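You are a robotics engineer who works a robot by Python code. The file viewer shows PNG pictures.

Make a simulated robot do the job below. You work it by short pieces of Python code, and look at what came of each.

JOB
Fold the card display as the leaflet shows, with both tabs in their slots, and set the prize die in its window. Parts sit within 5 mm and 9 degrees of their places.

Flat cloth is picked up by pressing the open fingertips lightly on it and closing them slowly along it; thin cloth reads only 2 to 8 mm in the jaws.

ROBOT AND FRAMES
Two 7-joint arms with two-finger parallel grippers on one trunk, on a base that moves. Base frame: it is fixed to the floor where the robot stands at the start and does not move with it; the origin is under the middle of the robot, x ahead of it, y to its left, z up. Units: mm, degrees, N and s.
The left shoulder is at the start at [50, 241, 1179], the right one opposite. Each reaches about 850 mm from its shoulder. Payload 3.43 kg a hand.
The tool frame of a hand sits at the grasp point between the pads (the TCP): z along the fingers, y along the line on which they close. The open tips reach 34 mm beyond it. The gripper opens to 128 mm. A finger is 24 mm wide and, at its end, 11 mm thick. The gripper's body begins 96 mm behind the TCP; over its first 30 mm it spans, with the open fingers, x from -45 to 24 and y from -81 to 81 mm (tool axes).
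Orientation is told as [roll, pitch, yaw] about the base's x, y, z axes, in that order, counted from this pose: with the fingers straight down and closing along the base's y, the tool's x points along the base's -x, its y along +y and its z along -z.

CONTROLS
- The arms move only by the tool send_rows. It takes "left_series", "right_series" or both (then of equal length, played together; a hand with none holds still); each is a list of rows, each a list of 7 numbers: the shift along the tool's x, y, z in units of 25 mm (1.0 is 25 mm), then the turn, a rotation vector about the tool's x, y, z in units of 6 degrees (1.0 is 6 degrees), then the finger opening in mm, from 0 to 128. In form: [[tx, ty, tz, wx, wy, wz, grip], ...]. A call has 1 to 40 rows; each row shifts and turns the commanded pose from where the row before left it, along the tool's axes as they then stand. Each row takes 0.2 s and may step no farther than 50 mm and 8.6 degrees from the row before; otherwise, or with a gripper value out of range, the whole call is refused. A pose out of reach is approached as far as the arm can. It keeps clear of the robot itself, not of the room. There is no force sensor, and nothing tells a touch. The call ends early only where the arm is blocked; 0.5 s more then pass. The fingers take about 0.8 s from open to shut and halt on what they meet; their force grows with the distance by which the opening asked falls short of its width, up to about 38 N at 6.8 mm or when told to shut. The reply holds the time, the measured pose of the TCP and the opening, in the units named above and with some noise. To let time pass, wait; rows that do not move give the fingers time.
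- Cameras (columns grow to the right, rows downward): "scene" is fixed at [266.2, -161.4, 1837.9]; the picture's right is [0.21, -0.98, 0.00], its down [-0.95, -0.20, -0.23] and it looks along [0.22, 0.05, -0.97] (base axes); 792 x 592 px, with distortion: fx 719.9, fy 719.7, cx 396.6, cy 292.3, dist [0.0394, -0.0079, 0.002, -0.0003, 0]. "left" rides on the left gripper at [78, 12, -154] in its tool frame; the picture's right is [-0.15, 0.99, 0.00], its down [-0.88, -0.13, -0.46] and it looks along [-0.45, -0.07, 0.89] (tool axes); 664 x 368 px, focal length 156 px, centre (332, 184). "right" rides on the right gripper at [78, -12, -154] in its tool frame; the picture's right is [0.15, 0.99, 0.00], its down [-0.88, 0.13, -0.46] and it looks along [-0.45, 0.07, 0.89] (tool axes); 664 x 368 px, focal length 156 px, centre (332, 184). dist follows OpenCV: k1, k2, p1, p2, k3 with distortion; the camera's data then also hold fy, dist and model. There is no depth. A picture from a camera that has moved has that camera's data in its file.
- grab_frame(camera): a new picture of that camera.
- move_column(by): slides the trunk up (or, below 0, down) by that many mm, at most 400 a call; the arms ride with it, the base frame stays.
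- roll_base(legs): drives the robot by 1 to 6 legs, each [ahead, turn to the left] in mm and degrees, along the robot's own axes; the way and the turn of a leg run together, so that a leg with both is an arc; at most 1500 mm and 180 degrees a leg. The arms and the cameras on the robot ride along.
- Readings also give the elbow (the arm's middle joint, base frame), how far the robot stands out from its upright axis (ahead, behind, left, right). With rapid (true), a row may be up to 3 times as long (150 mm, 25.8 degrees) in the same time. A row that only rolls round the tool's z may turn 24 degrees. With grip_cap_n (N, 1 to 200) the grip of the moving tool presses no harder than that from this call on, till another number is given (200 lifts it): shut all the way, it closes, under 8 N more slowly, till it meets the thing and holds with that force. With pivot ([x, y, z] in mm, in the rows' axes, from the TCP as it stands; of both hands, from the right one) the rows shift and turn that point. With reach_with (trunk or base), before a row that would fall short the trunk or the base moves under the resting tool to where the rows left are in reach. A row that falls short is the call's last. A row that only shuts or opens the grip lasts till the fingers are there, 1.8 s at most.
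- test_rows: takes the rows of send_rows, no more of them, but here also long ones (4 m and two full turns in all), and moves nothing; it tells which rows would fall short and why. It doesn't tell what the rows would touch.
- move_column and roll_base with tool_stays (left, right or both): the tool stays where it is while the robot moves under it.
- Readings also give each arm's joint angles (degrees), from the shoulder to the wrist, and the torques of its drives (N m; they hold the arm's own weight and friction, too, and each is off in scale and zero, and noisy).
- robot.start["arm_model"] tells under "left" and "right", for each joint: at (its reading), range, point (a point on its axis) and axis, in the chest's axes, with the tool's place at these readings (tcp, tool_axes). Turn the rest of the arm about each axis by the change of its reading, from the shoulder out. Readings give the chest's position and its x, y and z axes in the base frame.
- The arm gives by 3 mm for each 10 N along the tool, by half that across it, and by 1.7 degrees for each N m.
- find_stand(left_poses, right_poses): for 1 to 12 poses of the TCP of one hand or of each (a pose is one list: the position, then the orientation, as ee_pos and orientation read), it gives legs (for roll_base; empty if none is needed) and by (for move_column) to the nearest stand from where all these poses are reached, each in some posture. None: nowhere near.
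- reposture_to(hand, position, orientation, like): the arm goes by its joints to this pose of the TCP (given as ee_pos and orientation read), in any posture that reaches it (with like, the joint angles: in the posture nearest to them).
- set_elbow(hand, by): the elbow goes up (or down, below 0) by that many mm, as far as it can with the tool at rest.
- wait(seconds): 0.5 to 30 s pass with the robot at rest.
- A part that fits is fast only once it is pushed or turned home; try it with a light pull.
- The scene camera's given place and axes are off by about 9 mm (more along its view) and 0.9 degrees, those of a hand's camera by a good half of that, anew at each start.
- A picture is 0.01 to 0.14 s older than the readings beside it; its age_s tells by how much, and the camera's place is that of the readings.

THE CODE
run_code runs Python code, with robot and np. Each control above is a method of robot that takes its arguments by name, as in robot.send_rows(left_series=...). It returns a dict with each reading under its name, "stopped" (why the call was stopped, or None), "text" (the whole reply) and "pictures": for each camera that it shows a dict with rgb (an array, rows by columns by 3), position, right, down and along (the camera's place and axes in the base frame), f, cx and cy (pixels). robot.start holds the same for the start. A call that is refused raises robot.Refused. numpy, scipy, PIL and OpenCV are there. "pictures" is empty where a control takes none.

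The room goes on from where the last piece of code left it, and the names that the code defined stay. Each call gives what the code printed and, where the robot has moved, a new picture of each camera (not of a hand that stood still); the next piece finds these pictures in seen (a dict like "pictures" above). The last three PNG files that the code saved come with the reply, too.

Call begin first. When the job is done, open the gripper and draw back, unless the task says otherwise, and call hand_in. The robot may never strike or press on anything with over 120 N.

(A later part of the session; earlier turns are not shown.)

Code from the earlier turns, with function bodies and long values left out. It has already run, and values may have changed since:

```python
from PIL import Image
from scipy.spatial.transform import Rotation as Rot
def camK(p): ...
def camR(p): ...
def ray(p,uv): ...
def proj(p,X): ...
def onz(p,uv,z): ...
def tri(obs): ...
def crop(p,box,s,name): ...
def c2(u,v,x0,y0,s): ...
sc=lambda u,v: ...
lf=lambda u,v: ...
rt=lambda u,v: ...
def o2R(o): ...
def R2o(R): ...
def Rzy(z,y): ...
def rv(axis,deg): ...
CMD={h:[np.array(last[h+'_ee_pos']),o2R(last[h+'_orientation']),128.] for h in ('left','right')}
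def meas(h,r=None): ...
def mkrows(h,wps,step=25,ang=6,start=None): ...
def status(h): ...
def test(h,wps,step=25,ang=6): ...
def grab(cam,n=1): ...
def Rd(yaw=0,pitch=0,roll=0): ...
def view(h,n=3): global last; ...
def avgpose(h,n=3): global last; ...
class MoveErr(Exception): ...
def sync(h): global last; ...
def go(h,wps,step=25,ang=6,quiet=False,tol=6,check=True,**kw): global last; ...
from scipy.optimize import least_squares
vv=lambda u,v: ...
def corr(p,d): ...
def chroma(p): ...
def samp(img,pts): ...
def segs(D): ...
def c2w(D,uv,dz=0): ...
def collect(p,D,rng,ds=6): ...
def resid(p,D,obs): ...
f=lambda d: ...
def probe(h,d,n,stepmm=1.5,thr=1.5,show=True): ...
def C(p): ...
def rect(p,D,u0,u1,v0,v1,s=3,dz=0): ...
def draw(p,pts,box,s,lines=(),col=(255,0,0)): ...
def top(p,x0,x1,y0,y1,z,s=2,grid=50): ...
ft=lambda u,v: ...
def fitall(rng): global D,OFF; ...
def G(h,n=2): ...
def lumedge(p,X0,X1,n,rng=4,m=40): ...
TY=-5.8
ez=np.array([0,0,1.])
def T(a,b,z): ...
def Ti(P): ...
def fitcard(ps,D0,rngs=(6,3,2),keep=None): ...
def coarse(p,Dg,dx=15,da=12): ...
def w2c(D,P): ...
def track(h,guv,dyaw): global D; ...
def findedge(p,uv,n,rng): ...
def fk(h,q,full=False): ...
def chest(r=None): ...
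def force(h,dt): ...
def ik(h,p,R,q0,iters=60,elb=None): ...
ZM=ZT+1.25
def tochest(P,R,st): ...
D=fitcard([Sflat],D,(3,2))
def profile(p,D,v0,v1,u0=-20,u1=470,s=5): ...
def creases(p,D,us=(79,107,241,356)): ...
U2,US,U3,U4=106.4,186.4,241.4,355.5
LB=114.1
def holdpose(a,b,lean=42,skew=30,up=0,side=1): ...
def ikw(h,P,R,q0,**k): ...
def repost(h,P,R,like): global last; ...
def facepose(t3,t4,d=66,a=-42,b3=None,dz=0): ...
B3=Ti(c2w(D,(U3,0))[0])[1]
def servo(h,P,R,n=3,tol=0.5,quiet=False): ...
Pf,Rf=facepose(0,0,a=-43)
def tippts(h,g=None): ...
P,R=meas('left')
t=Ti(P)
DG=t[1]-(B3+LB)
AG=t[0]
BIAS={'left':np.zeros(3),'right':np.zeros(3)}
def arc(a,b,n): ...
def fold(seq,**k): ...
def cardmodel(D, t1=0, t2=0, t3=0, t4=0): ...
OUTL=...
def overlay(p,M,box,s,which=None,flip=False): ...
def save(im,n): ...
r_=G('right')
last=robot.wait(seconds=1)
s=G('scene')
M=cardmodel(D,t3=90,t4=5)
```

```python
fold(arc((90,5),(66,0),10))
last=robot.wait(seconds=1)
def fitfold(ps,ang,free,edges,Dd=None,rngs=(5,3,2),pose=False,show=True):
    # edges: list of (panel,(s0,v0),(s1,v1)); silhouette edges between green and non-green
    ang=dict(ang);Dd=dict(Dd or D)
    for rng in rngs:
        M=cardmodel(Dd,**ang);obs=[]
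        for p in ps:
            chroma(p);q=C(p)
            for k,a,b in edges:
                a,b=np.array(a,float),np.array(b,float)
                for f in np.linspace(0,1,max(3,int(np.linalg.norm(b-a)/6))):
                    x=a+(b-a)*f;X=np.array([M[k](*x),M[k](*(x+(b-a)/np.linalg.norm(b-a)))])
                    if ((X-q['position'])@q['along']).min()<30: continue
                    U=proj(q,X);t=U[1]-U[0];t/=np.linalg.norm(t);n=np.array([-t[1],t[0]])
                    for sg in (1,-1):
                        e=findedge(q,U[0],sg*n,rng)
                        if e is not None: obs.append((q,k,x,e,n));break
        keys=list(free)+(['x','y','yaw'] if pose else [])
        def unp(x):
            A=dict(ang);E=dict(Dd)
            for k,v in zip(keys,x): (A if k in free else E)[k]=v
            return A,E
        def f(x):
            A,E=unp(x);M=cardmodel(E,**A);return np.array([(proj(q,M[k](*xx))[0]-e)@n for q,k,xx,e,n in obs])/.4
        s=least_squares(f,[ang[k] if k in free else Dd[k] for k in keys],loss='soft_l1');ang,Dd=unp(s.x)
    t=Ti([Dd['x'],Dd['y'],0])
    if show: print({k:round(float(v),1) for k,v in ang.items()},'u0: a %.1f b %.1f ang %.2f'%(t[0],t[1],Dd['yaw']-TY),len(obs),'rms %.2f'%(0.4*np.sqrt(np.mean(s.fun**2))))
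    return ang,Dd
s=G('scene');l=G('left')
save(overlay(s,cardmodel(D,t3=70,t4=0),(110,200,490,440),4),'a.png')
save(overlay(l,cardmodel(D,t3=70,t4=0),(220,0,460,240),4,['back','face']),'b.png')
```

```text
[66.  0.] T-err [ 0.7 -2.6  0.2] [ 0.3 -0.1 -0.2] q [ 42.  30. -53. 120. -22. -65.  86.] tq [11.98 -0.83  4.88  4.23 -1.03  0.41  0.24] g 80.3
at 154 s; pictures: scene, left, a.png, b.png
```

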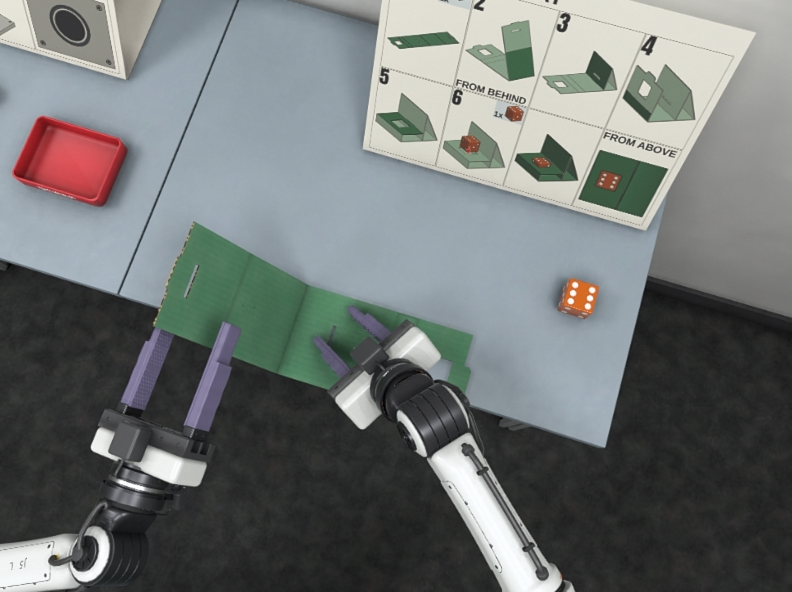

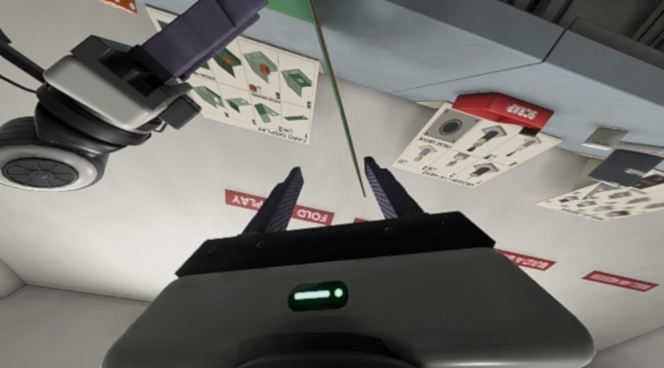

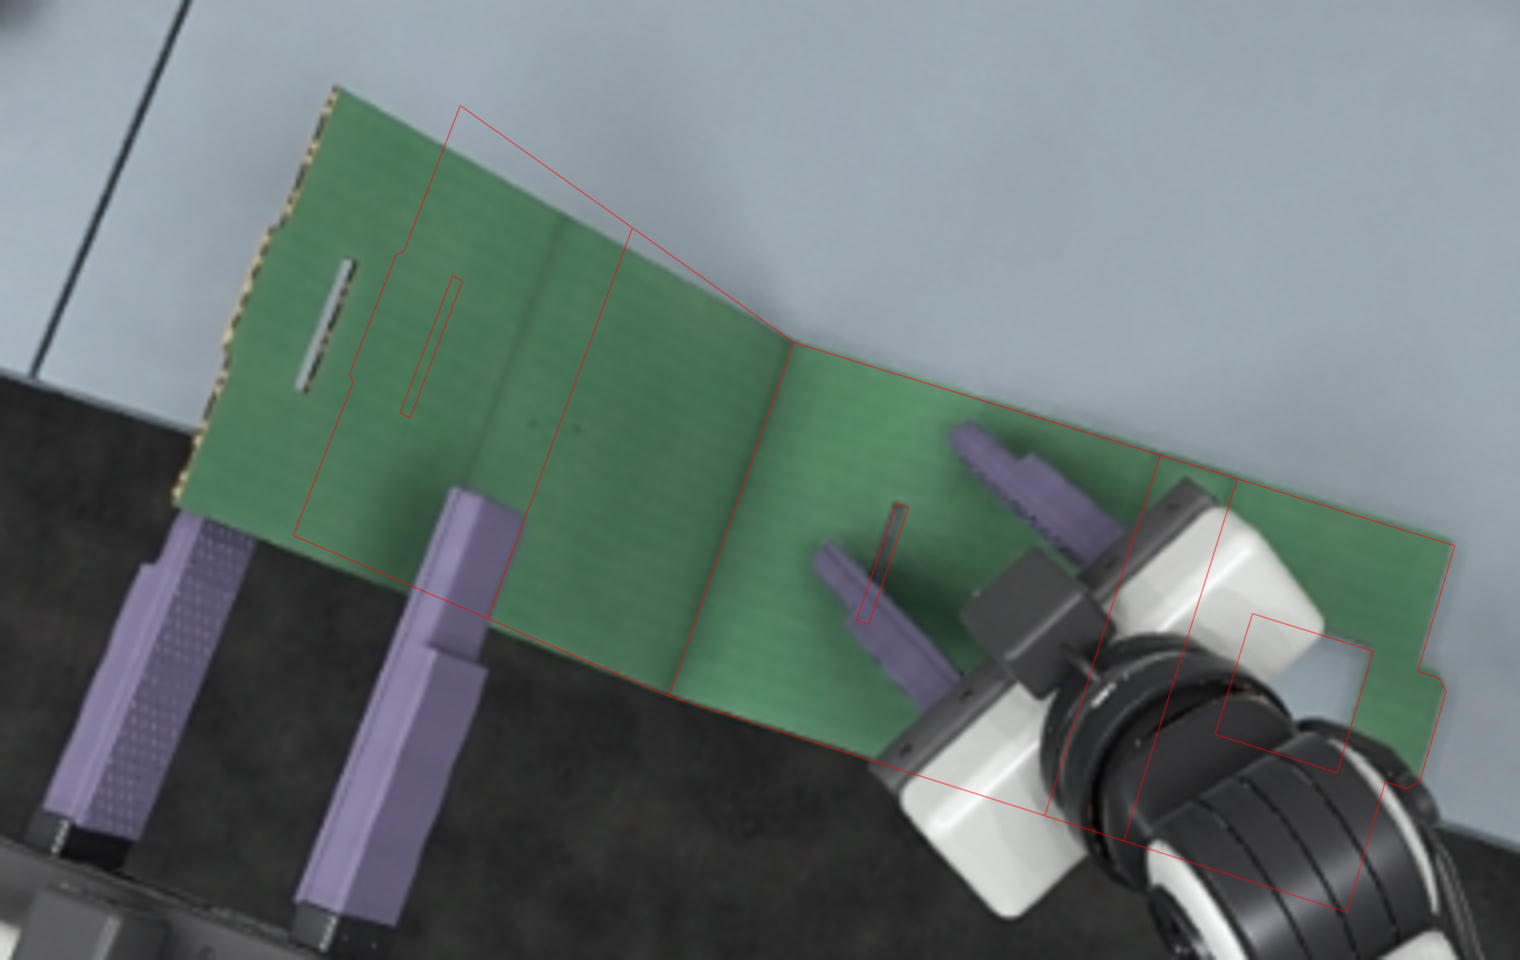

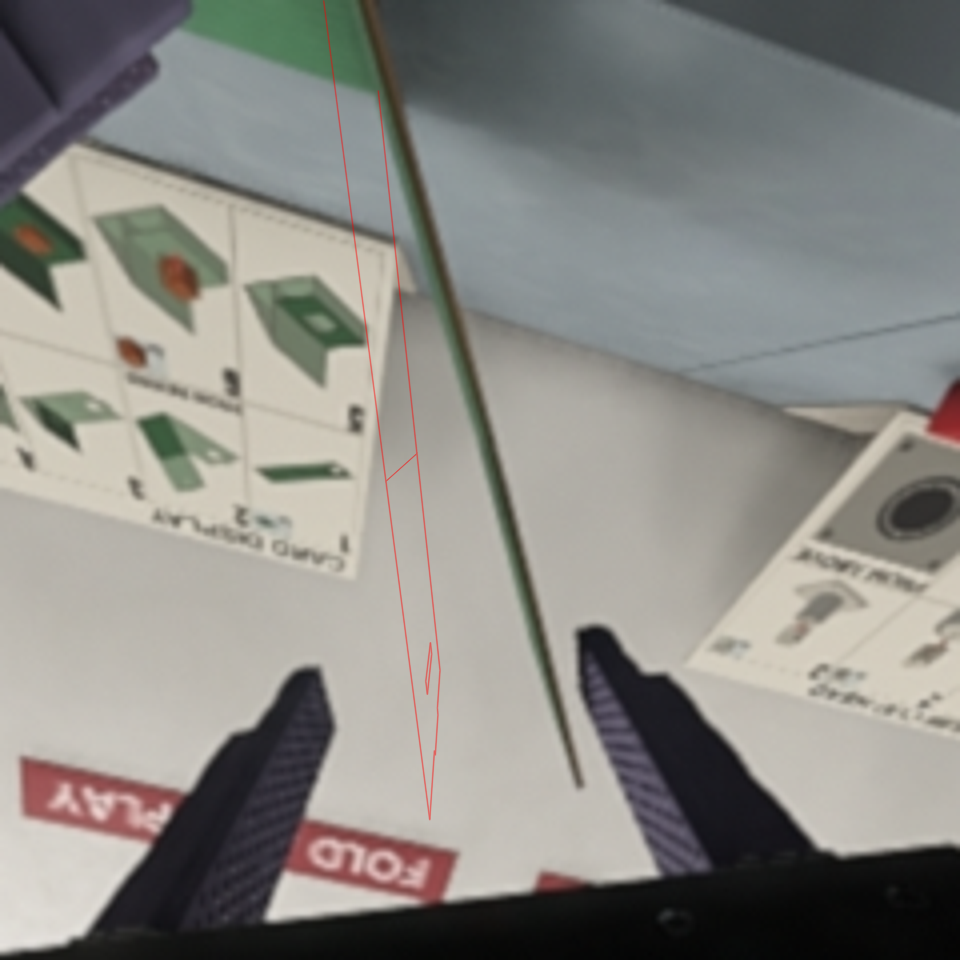

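```python
EB=[('back',(3,65),(LB-3,65)),('back',(3,-65),(LB-3,-65)),('face',(3,65),(96,65)),('face',(3,-65),(96,-65)),('face',(98.7,24),(98.7,62)),('face',(98.7,-24),(98.7,-62))]
A,_=fitfold([s],dict(t3=56,t4=0),['t3','t4'],EB)
last=robot.wait(seconds=10);s=G('scene')
A,_=fitfold([s],A,['t3','t4'],EB)
```

```text
{'t3': 56.8, 't4': 0.5} u0: a 25.7 b -210.9 ang 89.89 67 rms 0.20
{'t3': 56.3, 't4': 1.6} u0: a 25.7 b -210.9 ang 89.89 67 rms 0.18
at 164 s; pictures: scene
```

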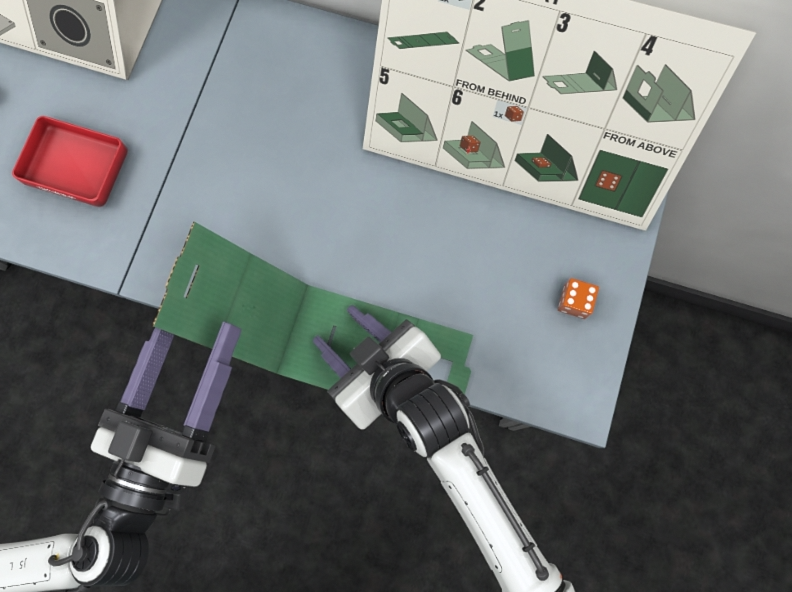

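```python
DG=76
fold(arc((66,0),(56.6,1),4))
go('left',[(None,None,20)],quiet=True);go('left',[(None,None,0)],grip_cap_n=30,quiet=True);last=robot.wait(seconds=0.8);status('left')
P,R=meas('left');Pm,Rm=facepose(56.6,1,d=0,a=0);print('d',-(P-Pm)@R[:,0],'n',(P-Pm)@R[:,1],'a',Ti(P)[0])
DG=-(P-Pm)@R[:,0];AG=Ti(P)[0]
go('right',[holdpose(46,-28,up=8)],step=4);go('right',[holdpose(46,-28,up=25)],step=10)
go('right',[(*holdpose(44,-183,up=25,skew=15),62)])
```

```text
[56.6  1. ] T-err [-1.2  0.2 -0.7] [ 0.3 -0.1 -0.2] q [ 38.  34. -48. 121. -20. -60.  94.] tq [11.99  0.78  5.16  4.28 -0.8   0.29  0.19] g 80.3
left pos [ 336.6  137.2 1020.7] ori [-90.2 -57.9  84.1] g 2.5 | err [-0.4 -0.5  0.5] [ 0.3 -0.1 -0.3] | q [ 38.  34. -48. 121. -20. -61.  94.]
d 75.84006048817588 n -0.4335702181350527 a -44.308273663661126
right pos [395.8 -52.6 903.9] ori [ -0.2 -41.9  54.4] g 50.3 | err [-1.  -1.6  0.3] [-0.2 -0.1  0.1] | q [ 79.  27. -77.  71.  88. -54. -15.]
right pos [396.4 -49.4 921.2] ori [ -0.2 -41.8  54.3] g 50.3 | err [-0.4  1.6  0.6] [-0.2 -0.  -0. ] | q [ 81.  28. -78.  72.  89. -55. -14.]
right pos [ 383.4 -207.4  921. ] ori [ -0.2 -42.3  69.2] g 62.3 | err [-1.   0.4  0.4] [ 0.2 -0.2 -0.1] | q [ 77.  40. -67.  60. 108. -71. -55.]
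at 173 s; pictures: scene, right, left
```

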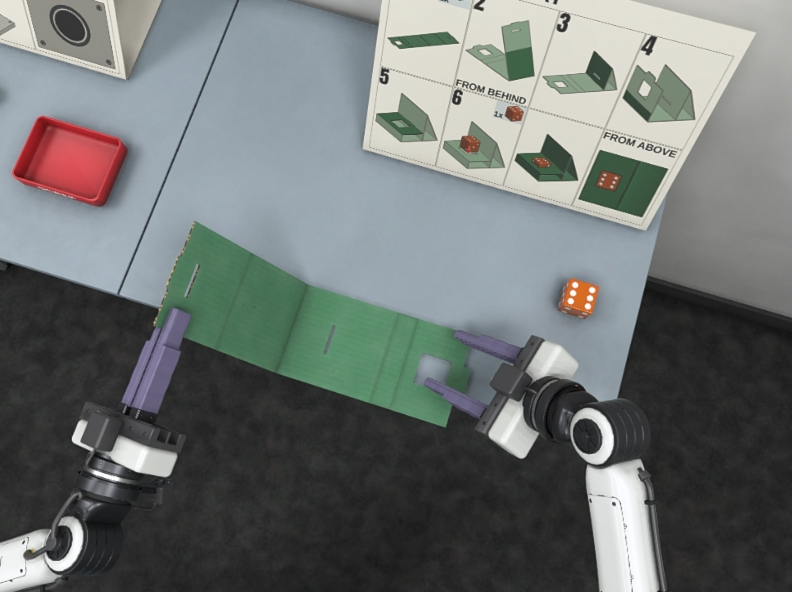

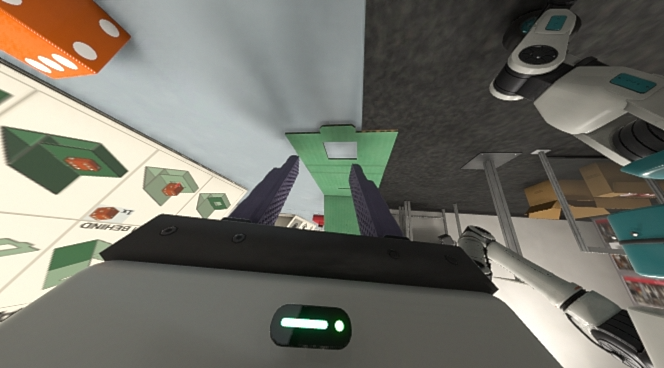

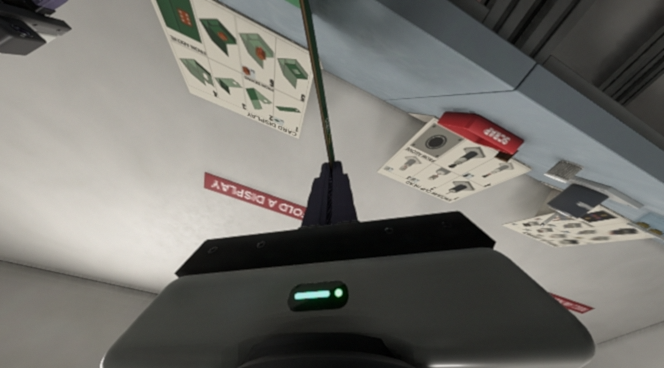

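```python
go('right',[(*holdpose(68,-176,up=20,skew=15),0)])
go('right',[holdpose(68,-176,up=6,skew=15)],step=8)
probe('right',[0,0,-1],10,thr=3.5)
r=test('left',[facepose(*x,d=DG,a=AG) for x in [(90,5),(120,5),(140,5),(155,10)]],step=100,ang=50)
fold(arc((56.6,1),(120,5),24))
s=G('scene');save(overlay(s,cardmodel(D,t3=120,t4=5),(200,200,580,480),4),'a.png')
```

```text
right pos [ 409.6 -203.   915. ] ori [  0.3 -41.9  69.2] g 37.7 | err [ 0.6  0.2 -0.6] [-0.   0.2  0.2] | q [ 79.  33. -67.  48. 108. -74. -61.]
right pos [ 408.7 -203.   901.1] ori [  0.2 -41.9  69.3] g 7.4 | err [-0.3  0.2 -0.5] [-0.   0.2  0.2] | q [ 77.  33. -66.  47. 107. -73. -62.]
[ 409.  -203.2  900.1] [ 409.  -203.5  900.1] lag 0.0 [12.78  0.95  3.36  2.02  0.59  0.43  0.02]
[ 409.  -203.2  898.6] [ 409.3 -203.1  898.4] lag -0.2 [12.7   1.4   3.31  2.24  0.6   0.43  0.03]
[ 409.  -203.2  897.1] [ 408.5 -204.1  896.5] lag -0.6 [12.67  0.98  3.34  2.12  0.59  0.46  0.02]
[ 409.  -203.2  895.6] [ 409.8 -203.4  896.8] lag 1.2 [12.    1.51  3.14  2.15  0.47  0.39 -0.02]
[ 409.  -203.2  894.1] [ 409.8 -203.3  896.6] lag 2.5 [11.08  1.54  2.66  1.73  0.28  0.3  -0.01]
[ 409.  -203.2  892.6] [ 409.8 -203.3  896.5] lag 3.9 [10.31  1.47  2.29  1.62  0.16  0.27  0.  ]
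5 every row is in reach
[120.   5.] T-err [ 1.2 -1.4 -0.2] [ 0.2 -0.1  0.1] q [ 63.   6. -80. 102. -25. -85.  43.] tq [13.46 -3.15  5.32  2.9  -0.98  0.36  0.3 ] g 2.5
at 184 s; pictures: scene, right, left, a.png
```

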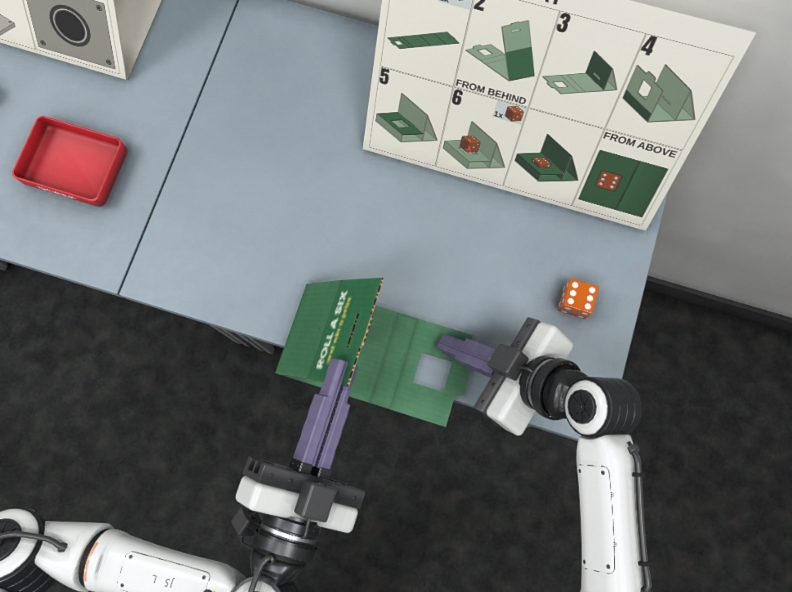

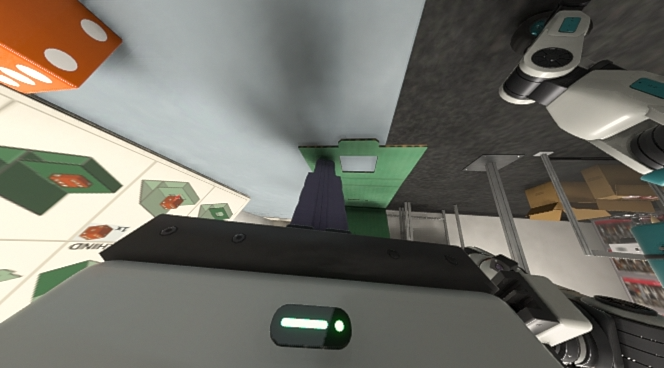

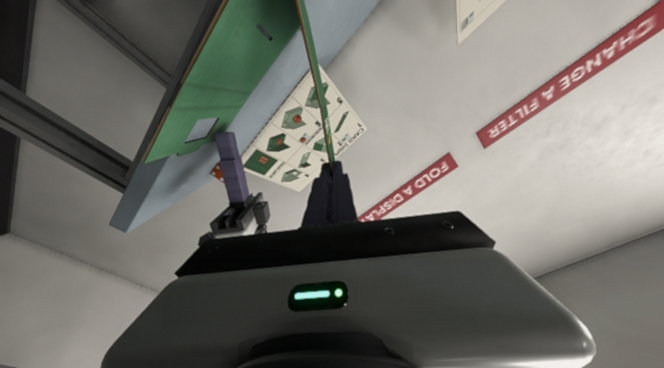

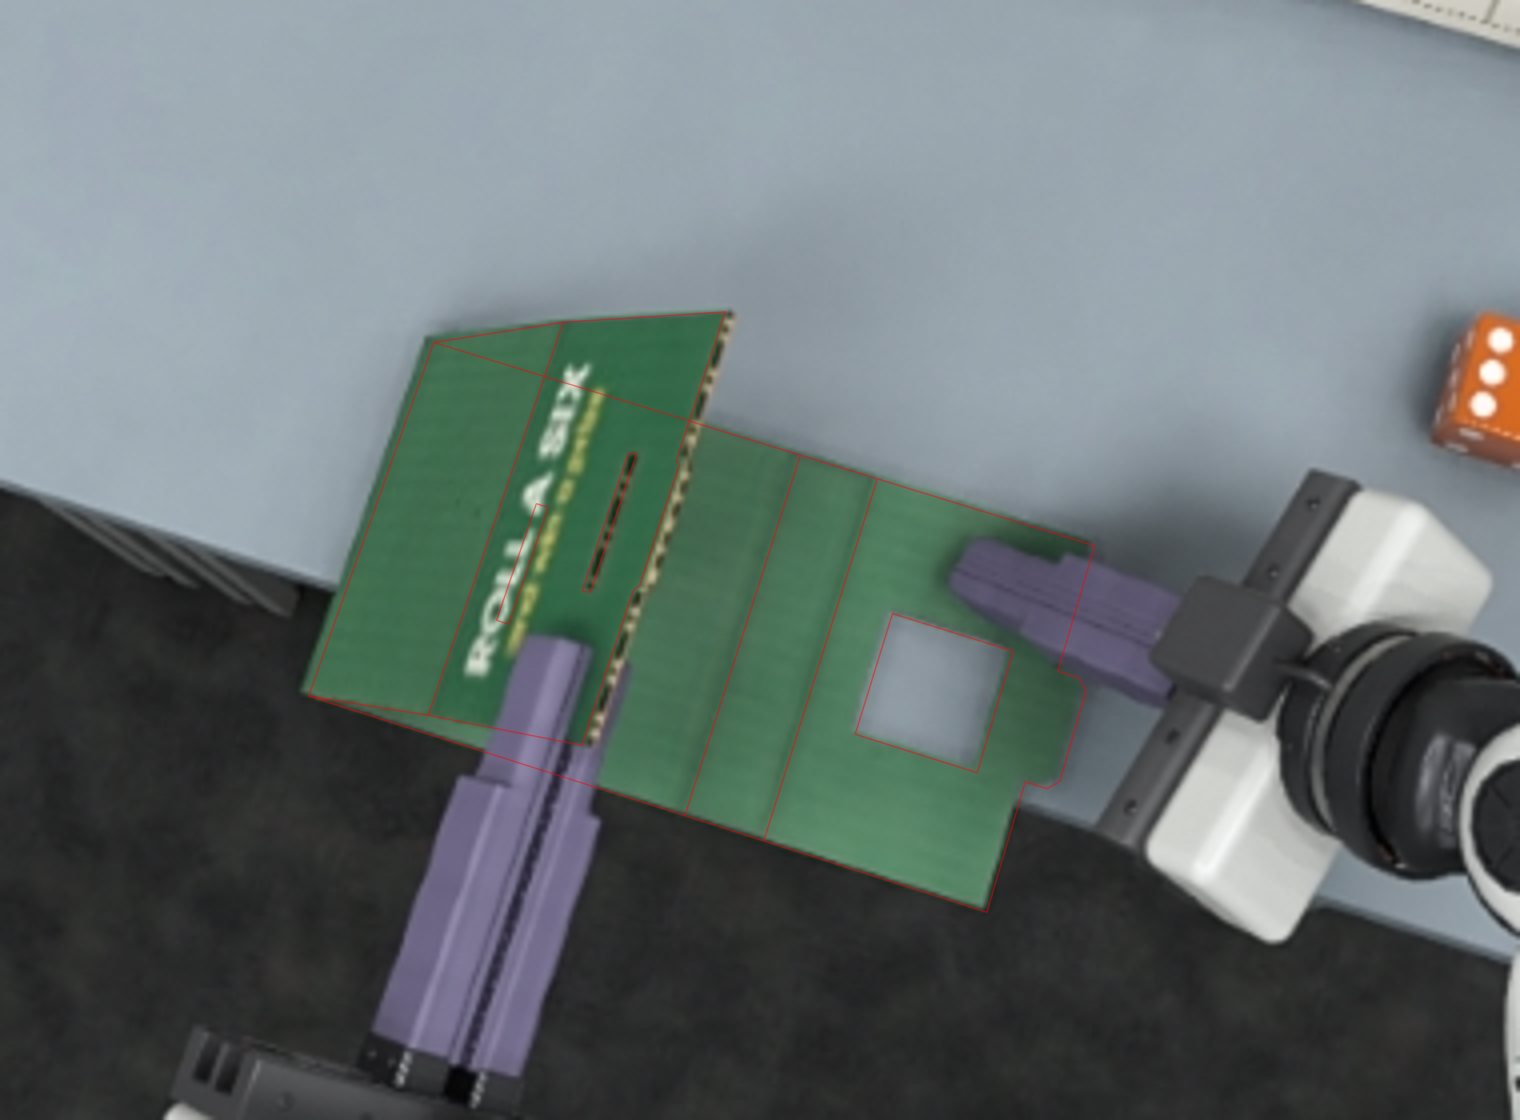

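```python
fold(arc((120,5),(155,3),16))
last=robot.wait(seconds=2)
s1=G('scene');save(overlay(s1,cardmodel(D,t3=155,t4=3),(200,200,580,520),3),'a.png')
fold(arc((155,3),(122,1),14))
go('left',[(None,None,20)],quiet=True);go('left',[(None,None,50)],quiet=True);go('left',[(None,None,80)],quiet=True)
last=robot.wait(seconds=1.5)
s=G('scene');l=G('left');save(overlay(s,cardmodel(D,t3=122,t4=1),(200,200,580,480),4),'b.png')
```

```text
left pos [ 308.5 -135.4  944.7] ori [ 91.5 -19.7 -95.4] g 7.7 | err [-0.2  2.7  7.3] [ 2.2 -1.6  0.9] | q [ 64.  -7. -96.  82. -26. -87.  25.]
Traceback (most recent call last):
  File "code41", line 2, in <module>
    fold(arc((120,5),(155,3),16))
    ~~~~^^^^^^^^^^^^^^^^^^^^^^^^^
  File "code34", line 12, in fold
    go('left',w,step=14,ang=5,quiet=True)
    ~~^^^^^^^^^^^^^^^^^^^^^^^^^^^^^^^^^^^
  File "code10", line 23, in go
    if e>tol: raise MoveErr('pose error %.1f'%e)
              ^^^^^^^^^^^^^^^^^^^^^^^^^^^^^^^^^^
MoveErr: pose error 7.8
at 188 s; pictures: scene, left
```

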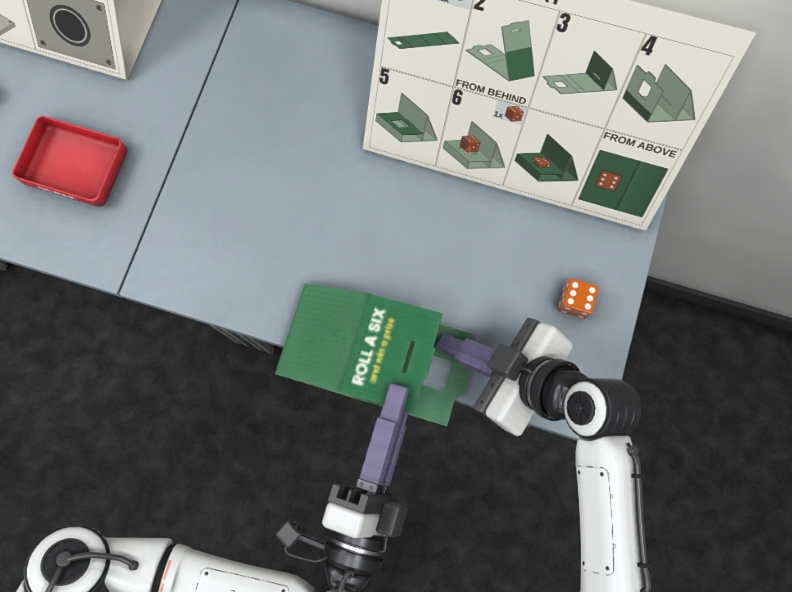

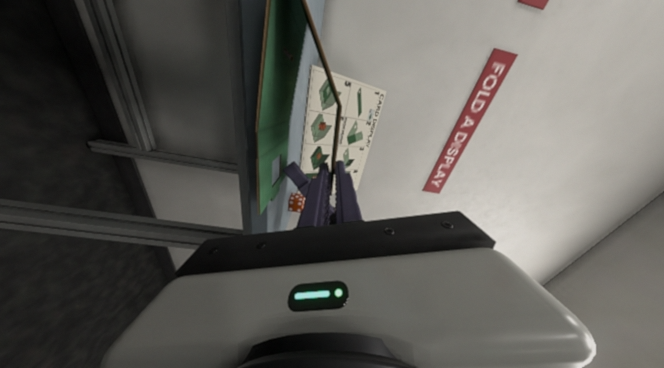

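```python
s1=G('scene');l1=G('left');print(last['left_joint torques']);Pst,Rst=meas('left')
fold(arc((155,3),(130,3),12))
s=G('scene');l=G('left')
save(np.hstack([overlay(l1,cardmodel(D,t3=145,t4=20),(220,0,400,240),4),overlay(l,cardmodel(D,t3=130,t4=3),(180,0,400,240),4)]),'a.png')
save(np.hstack([overlay(s1,cardmodel(D,t3=145,t4=20),(260,250,490,440),4),overlay(s,cardmodel(D,t3=130,t4=3),(260,250,490,440),4)]),'b.png')
```

```text
[5.67, -5.51, 1.74, 2.4, 2.7, 1.93, 1.33]
[130.   3.] T-err [ 1.2 -1.6 -2. ] [ 0.6 -0.3  0.3] q [ 63.   2. -84.  96. -26. -86.  39.] tq [13.46 -4.6   5.47  3.65 -1.11  0.17  0.3 ] g 2.4
at 191 s; pictures: scene, left, a.png, b.png
```

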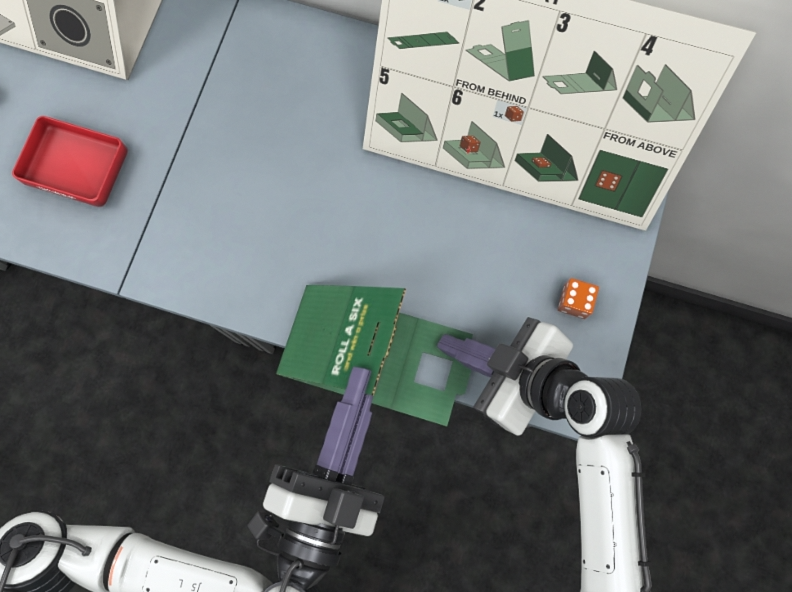

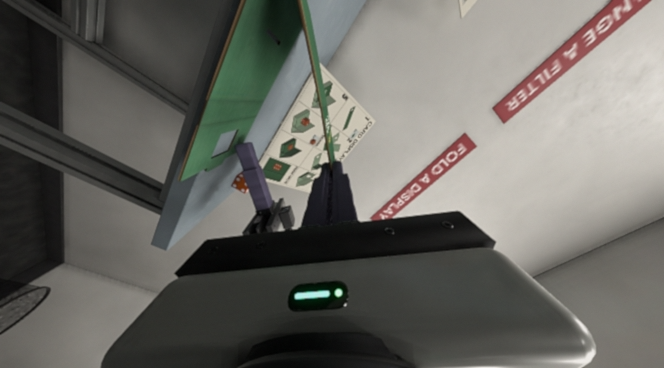

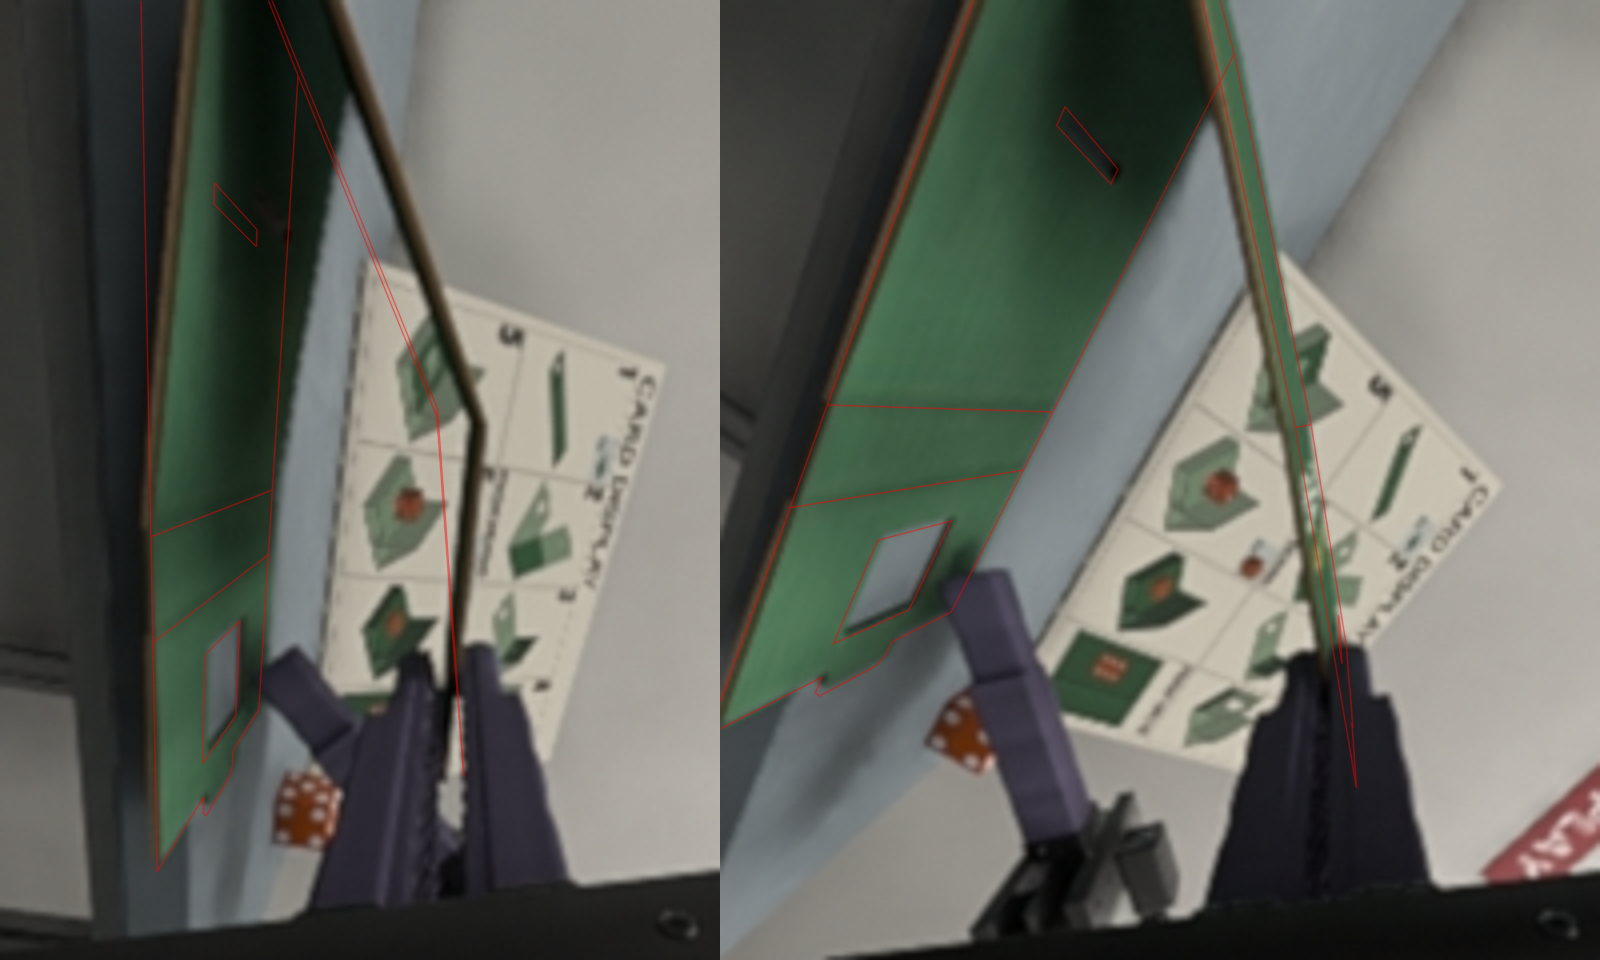

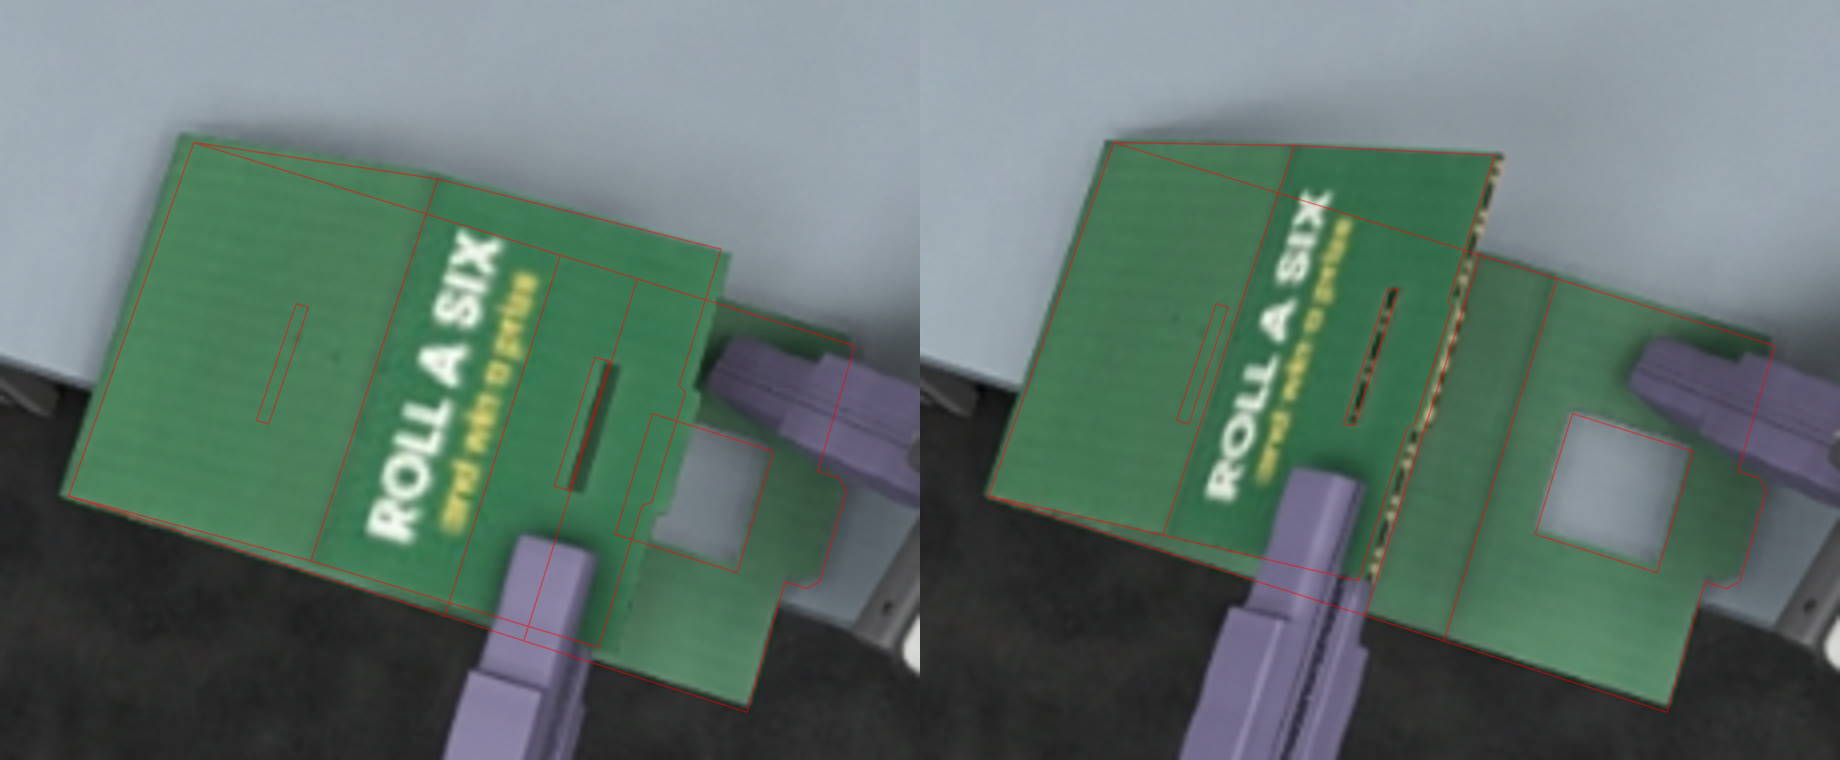

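```python
fold(arc((130,3),(115,1),8))
go('left',[(None,None,20)],quiet=True);go('left',[(None,None,50)],quiet=True);go('left',[(None,None,90)],quiet=True)
last=robot.wait(seconds=1.5)
s=G('scene');l=G('left');save(overlay(s,cardmodel(D,t3=115,t4=1),(200,200,580,480),4),'b.png')
save(overlay(l,cardmodel(D,t3=115,t4=1),(180,0,440,240),4),'a.png')
```

```text
[115.   1.] T-err [-0.4 -2.8 -0.8] [ 0.3 -0.3  0.1] q [ 60.   8. -76. 104. -26. -84.  49.] tq [14.54 -3.51  5.74  3.14 -0.93  0.34  0.26] g 2.4
at 196 s; pictures: scene, left, b.png, a.png
```

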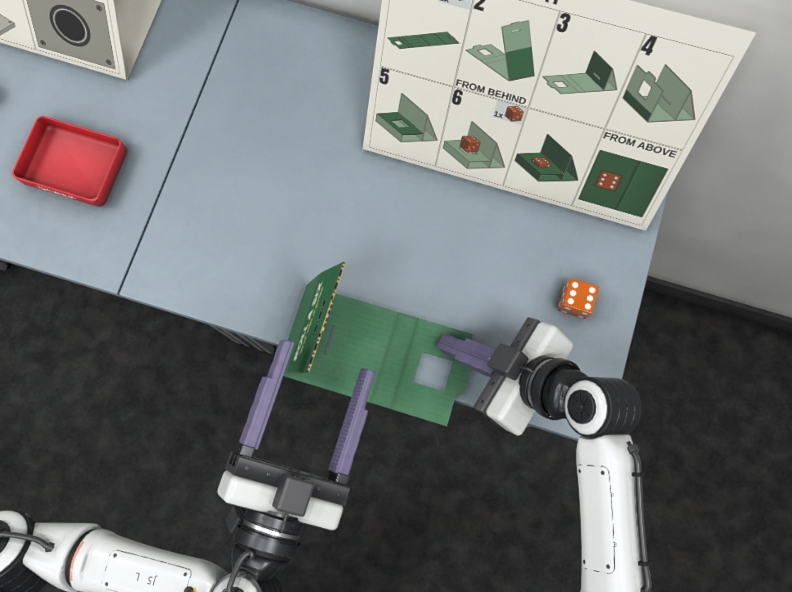

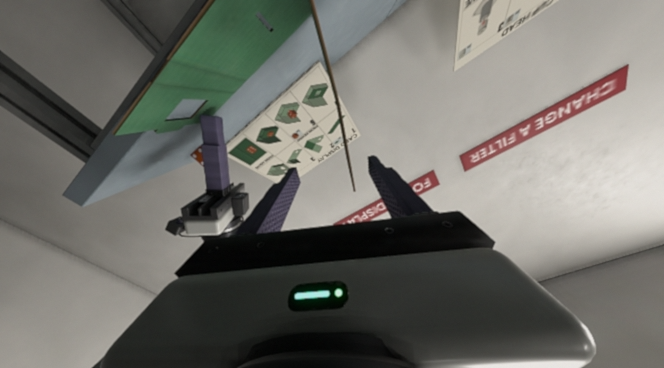

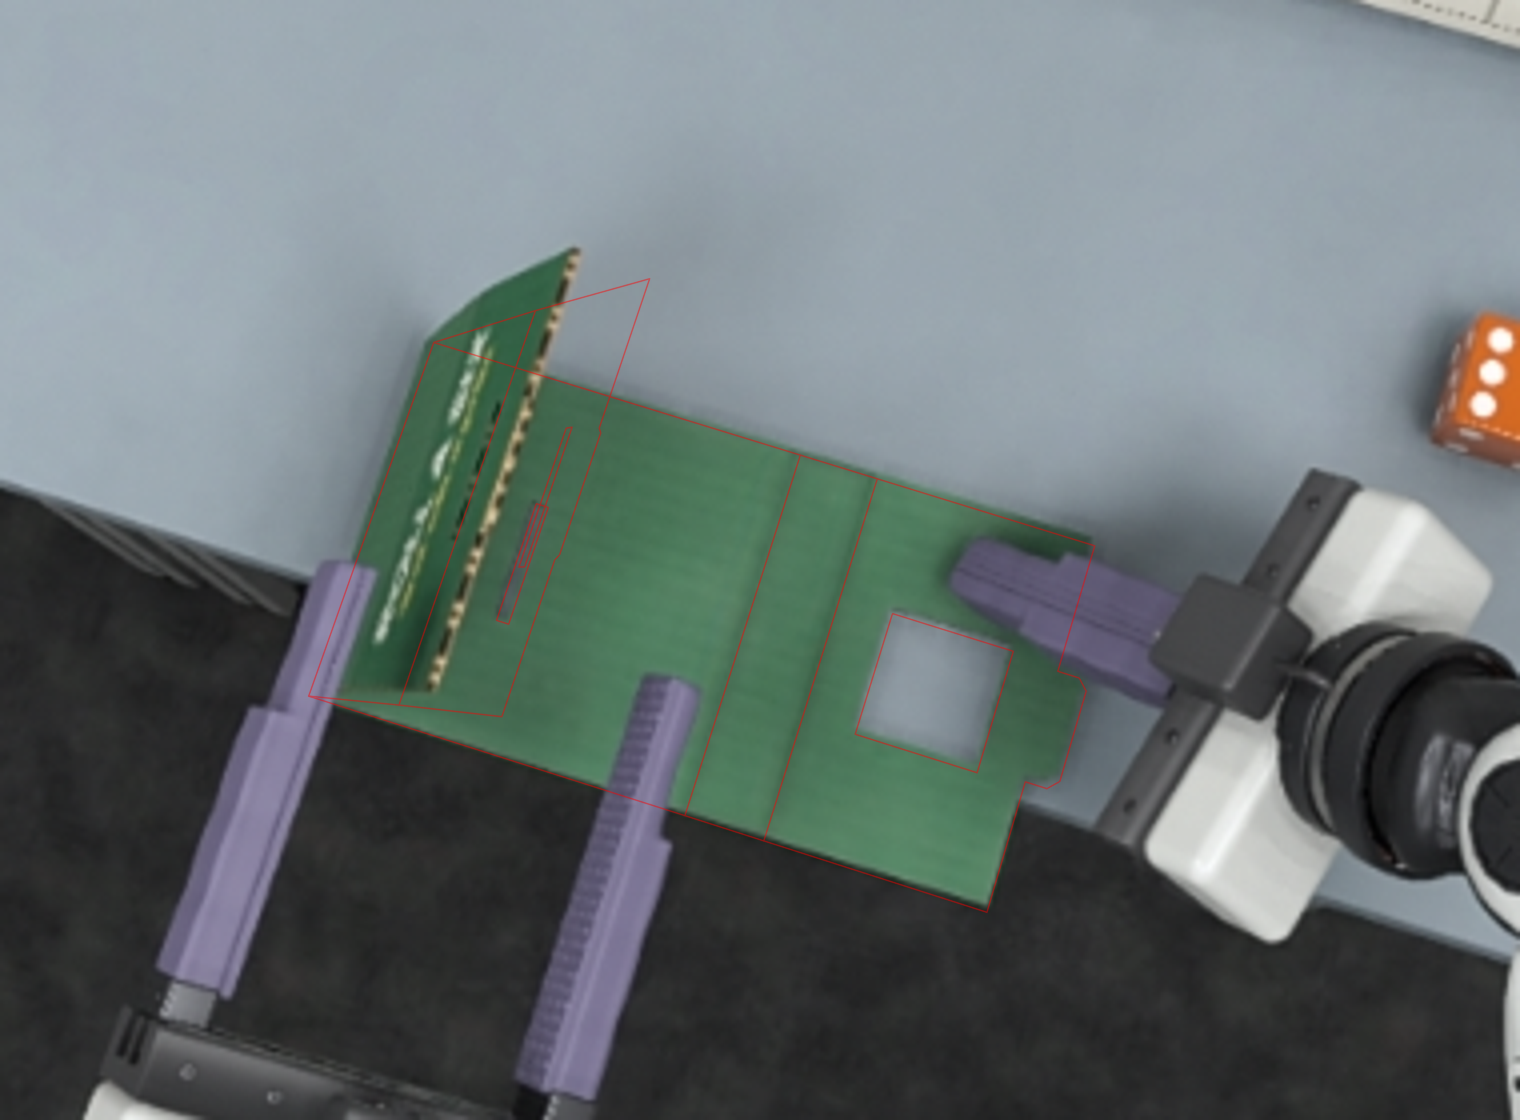

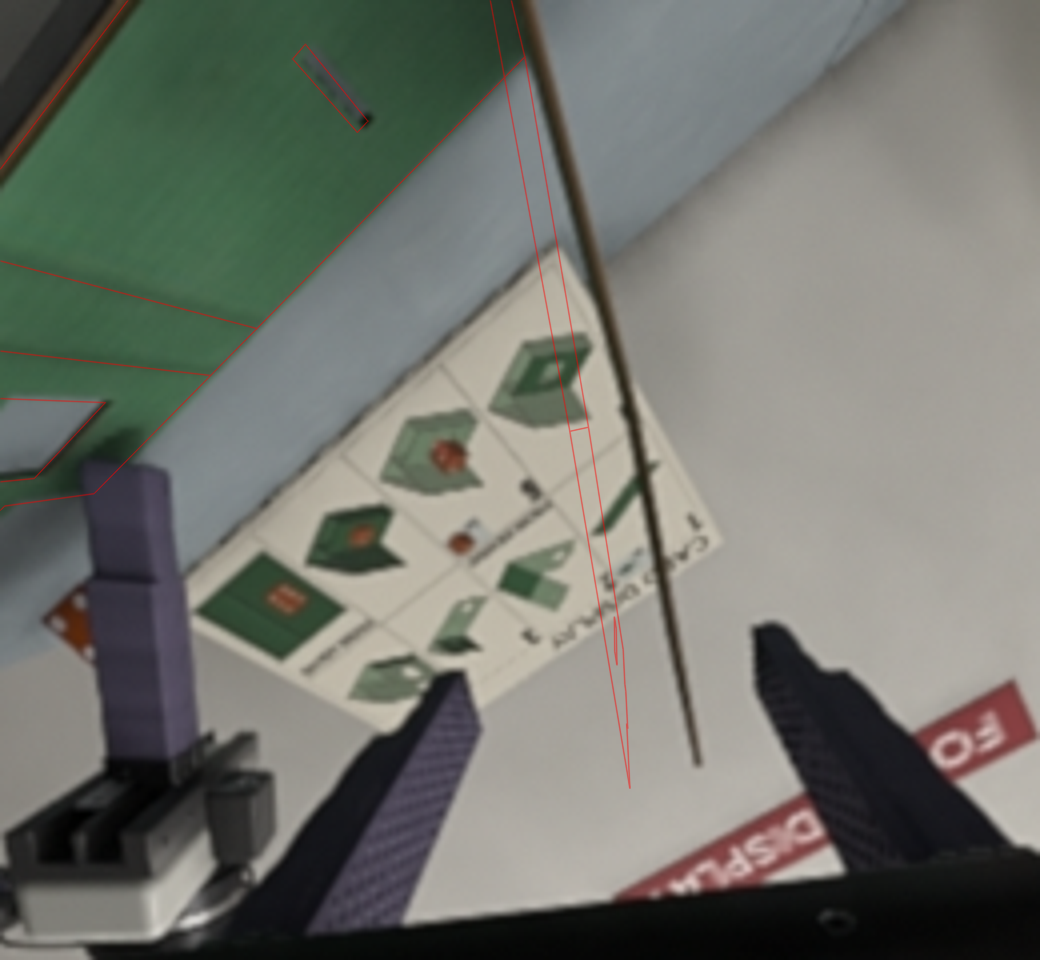

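```python
go('right',[holdpose(68,-176,up=8,skew=15)],step=4);go('right',[holdpose(68,-176,up=20,skew=15)],step=10)
go('right',[holdpose(72,-84,up=20,skew=25)])
go('right',[holdpose(72,-84,up=6,skew=25)],step=8)
probe('right',[0,0,-1],10,thr=4,show=False);status('right')
s=G('scene',3);l=G('left');r_=G('right')
EBASE=[('base',(3,65),(100,65)),('base',(3,-65),(70,-65)),('wall',(2,65),(26,65)),('wall',(2,-65),(26,-65)),('deck',(3,65),(75,65)),('deck',(3,-65),(75,-65)),('deck',(78.4,24),(78.4,62)),('deck',(78.4,-24),(78.4,-62)),('deck',(22,21.6),(58,21.6)),('deck',(22,-21.6),(58,-21.6)),('deck',(18.8,-18),(18.8,18)),('deck',(62,-18),(62,18))]
A,Dn=fitfold([s],dict(t3=108,t4=3),['t3','t4'],EBASE+EB[:4],pose=True)
save(overlay(s,cardmodel(Dn,**A),(240,220,520,450),5),'b.png')
save(np.hstack([overlay(l,cardmodel(Dn,**A),(180,0,400,240),4),overlay(r_,cardmodel(Dn,**A),(240,30,440,270),4,flip=True)]),'a.png')
```

```text
right pos [ 408.5 -203.5  905. ] ori [  0.1 -41.9  69.2] g 0.0 | err [-0.5 -0.3  1.4] [-0.1  0.1  0.1] | q [ 79.  33. -70.  48. 110. -72. -62.]
right pos [ 409.3 -202.9  916.2] ori [  0.1 -42.   69.2] g 0.0 | err [0.3 0.3 0.6] [0.  0.1 0.1] | q [ 80.  33. -70.  48. 110. -73. -61.]
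right pos [ 418.4 -108.6  915.8] ori [ -0.3 -42.   59.4] g 0.0 | err [-0.3  1.8  0.2] [-0.1 -0.2 -0. ] | q [ 80.  29. -73.  60.  99. -60. -35.]
right pos [ 419.5 -109.8  901.7] ori [ -0.3 -42.   59.4] g 0.0 | err [0.8 0.6 0.1] [-0.1 -0.2 -0. ] | q [ 78.  29. -73.  60.  98. -59. -36.]
right pos [ 418.  -110.   896.4] ori [ -0.4 -42.4  59.6] g 0.0 | err [-0.7  0.4  3.8] [ 0.2 -0.5  0.1] | q [ 77.  29. -72.  60.  98. -58. -37.]
{'t3': 107.2, 't4': 5.0} u0: a 27.6 b -209.5 ang 90.35 68 rms 0.25
at 204 s; pictures: scene, right, b.png, a.png
```

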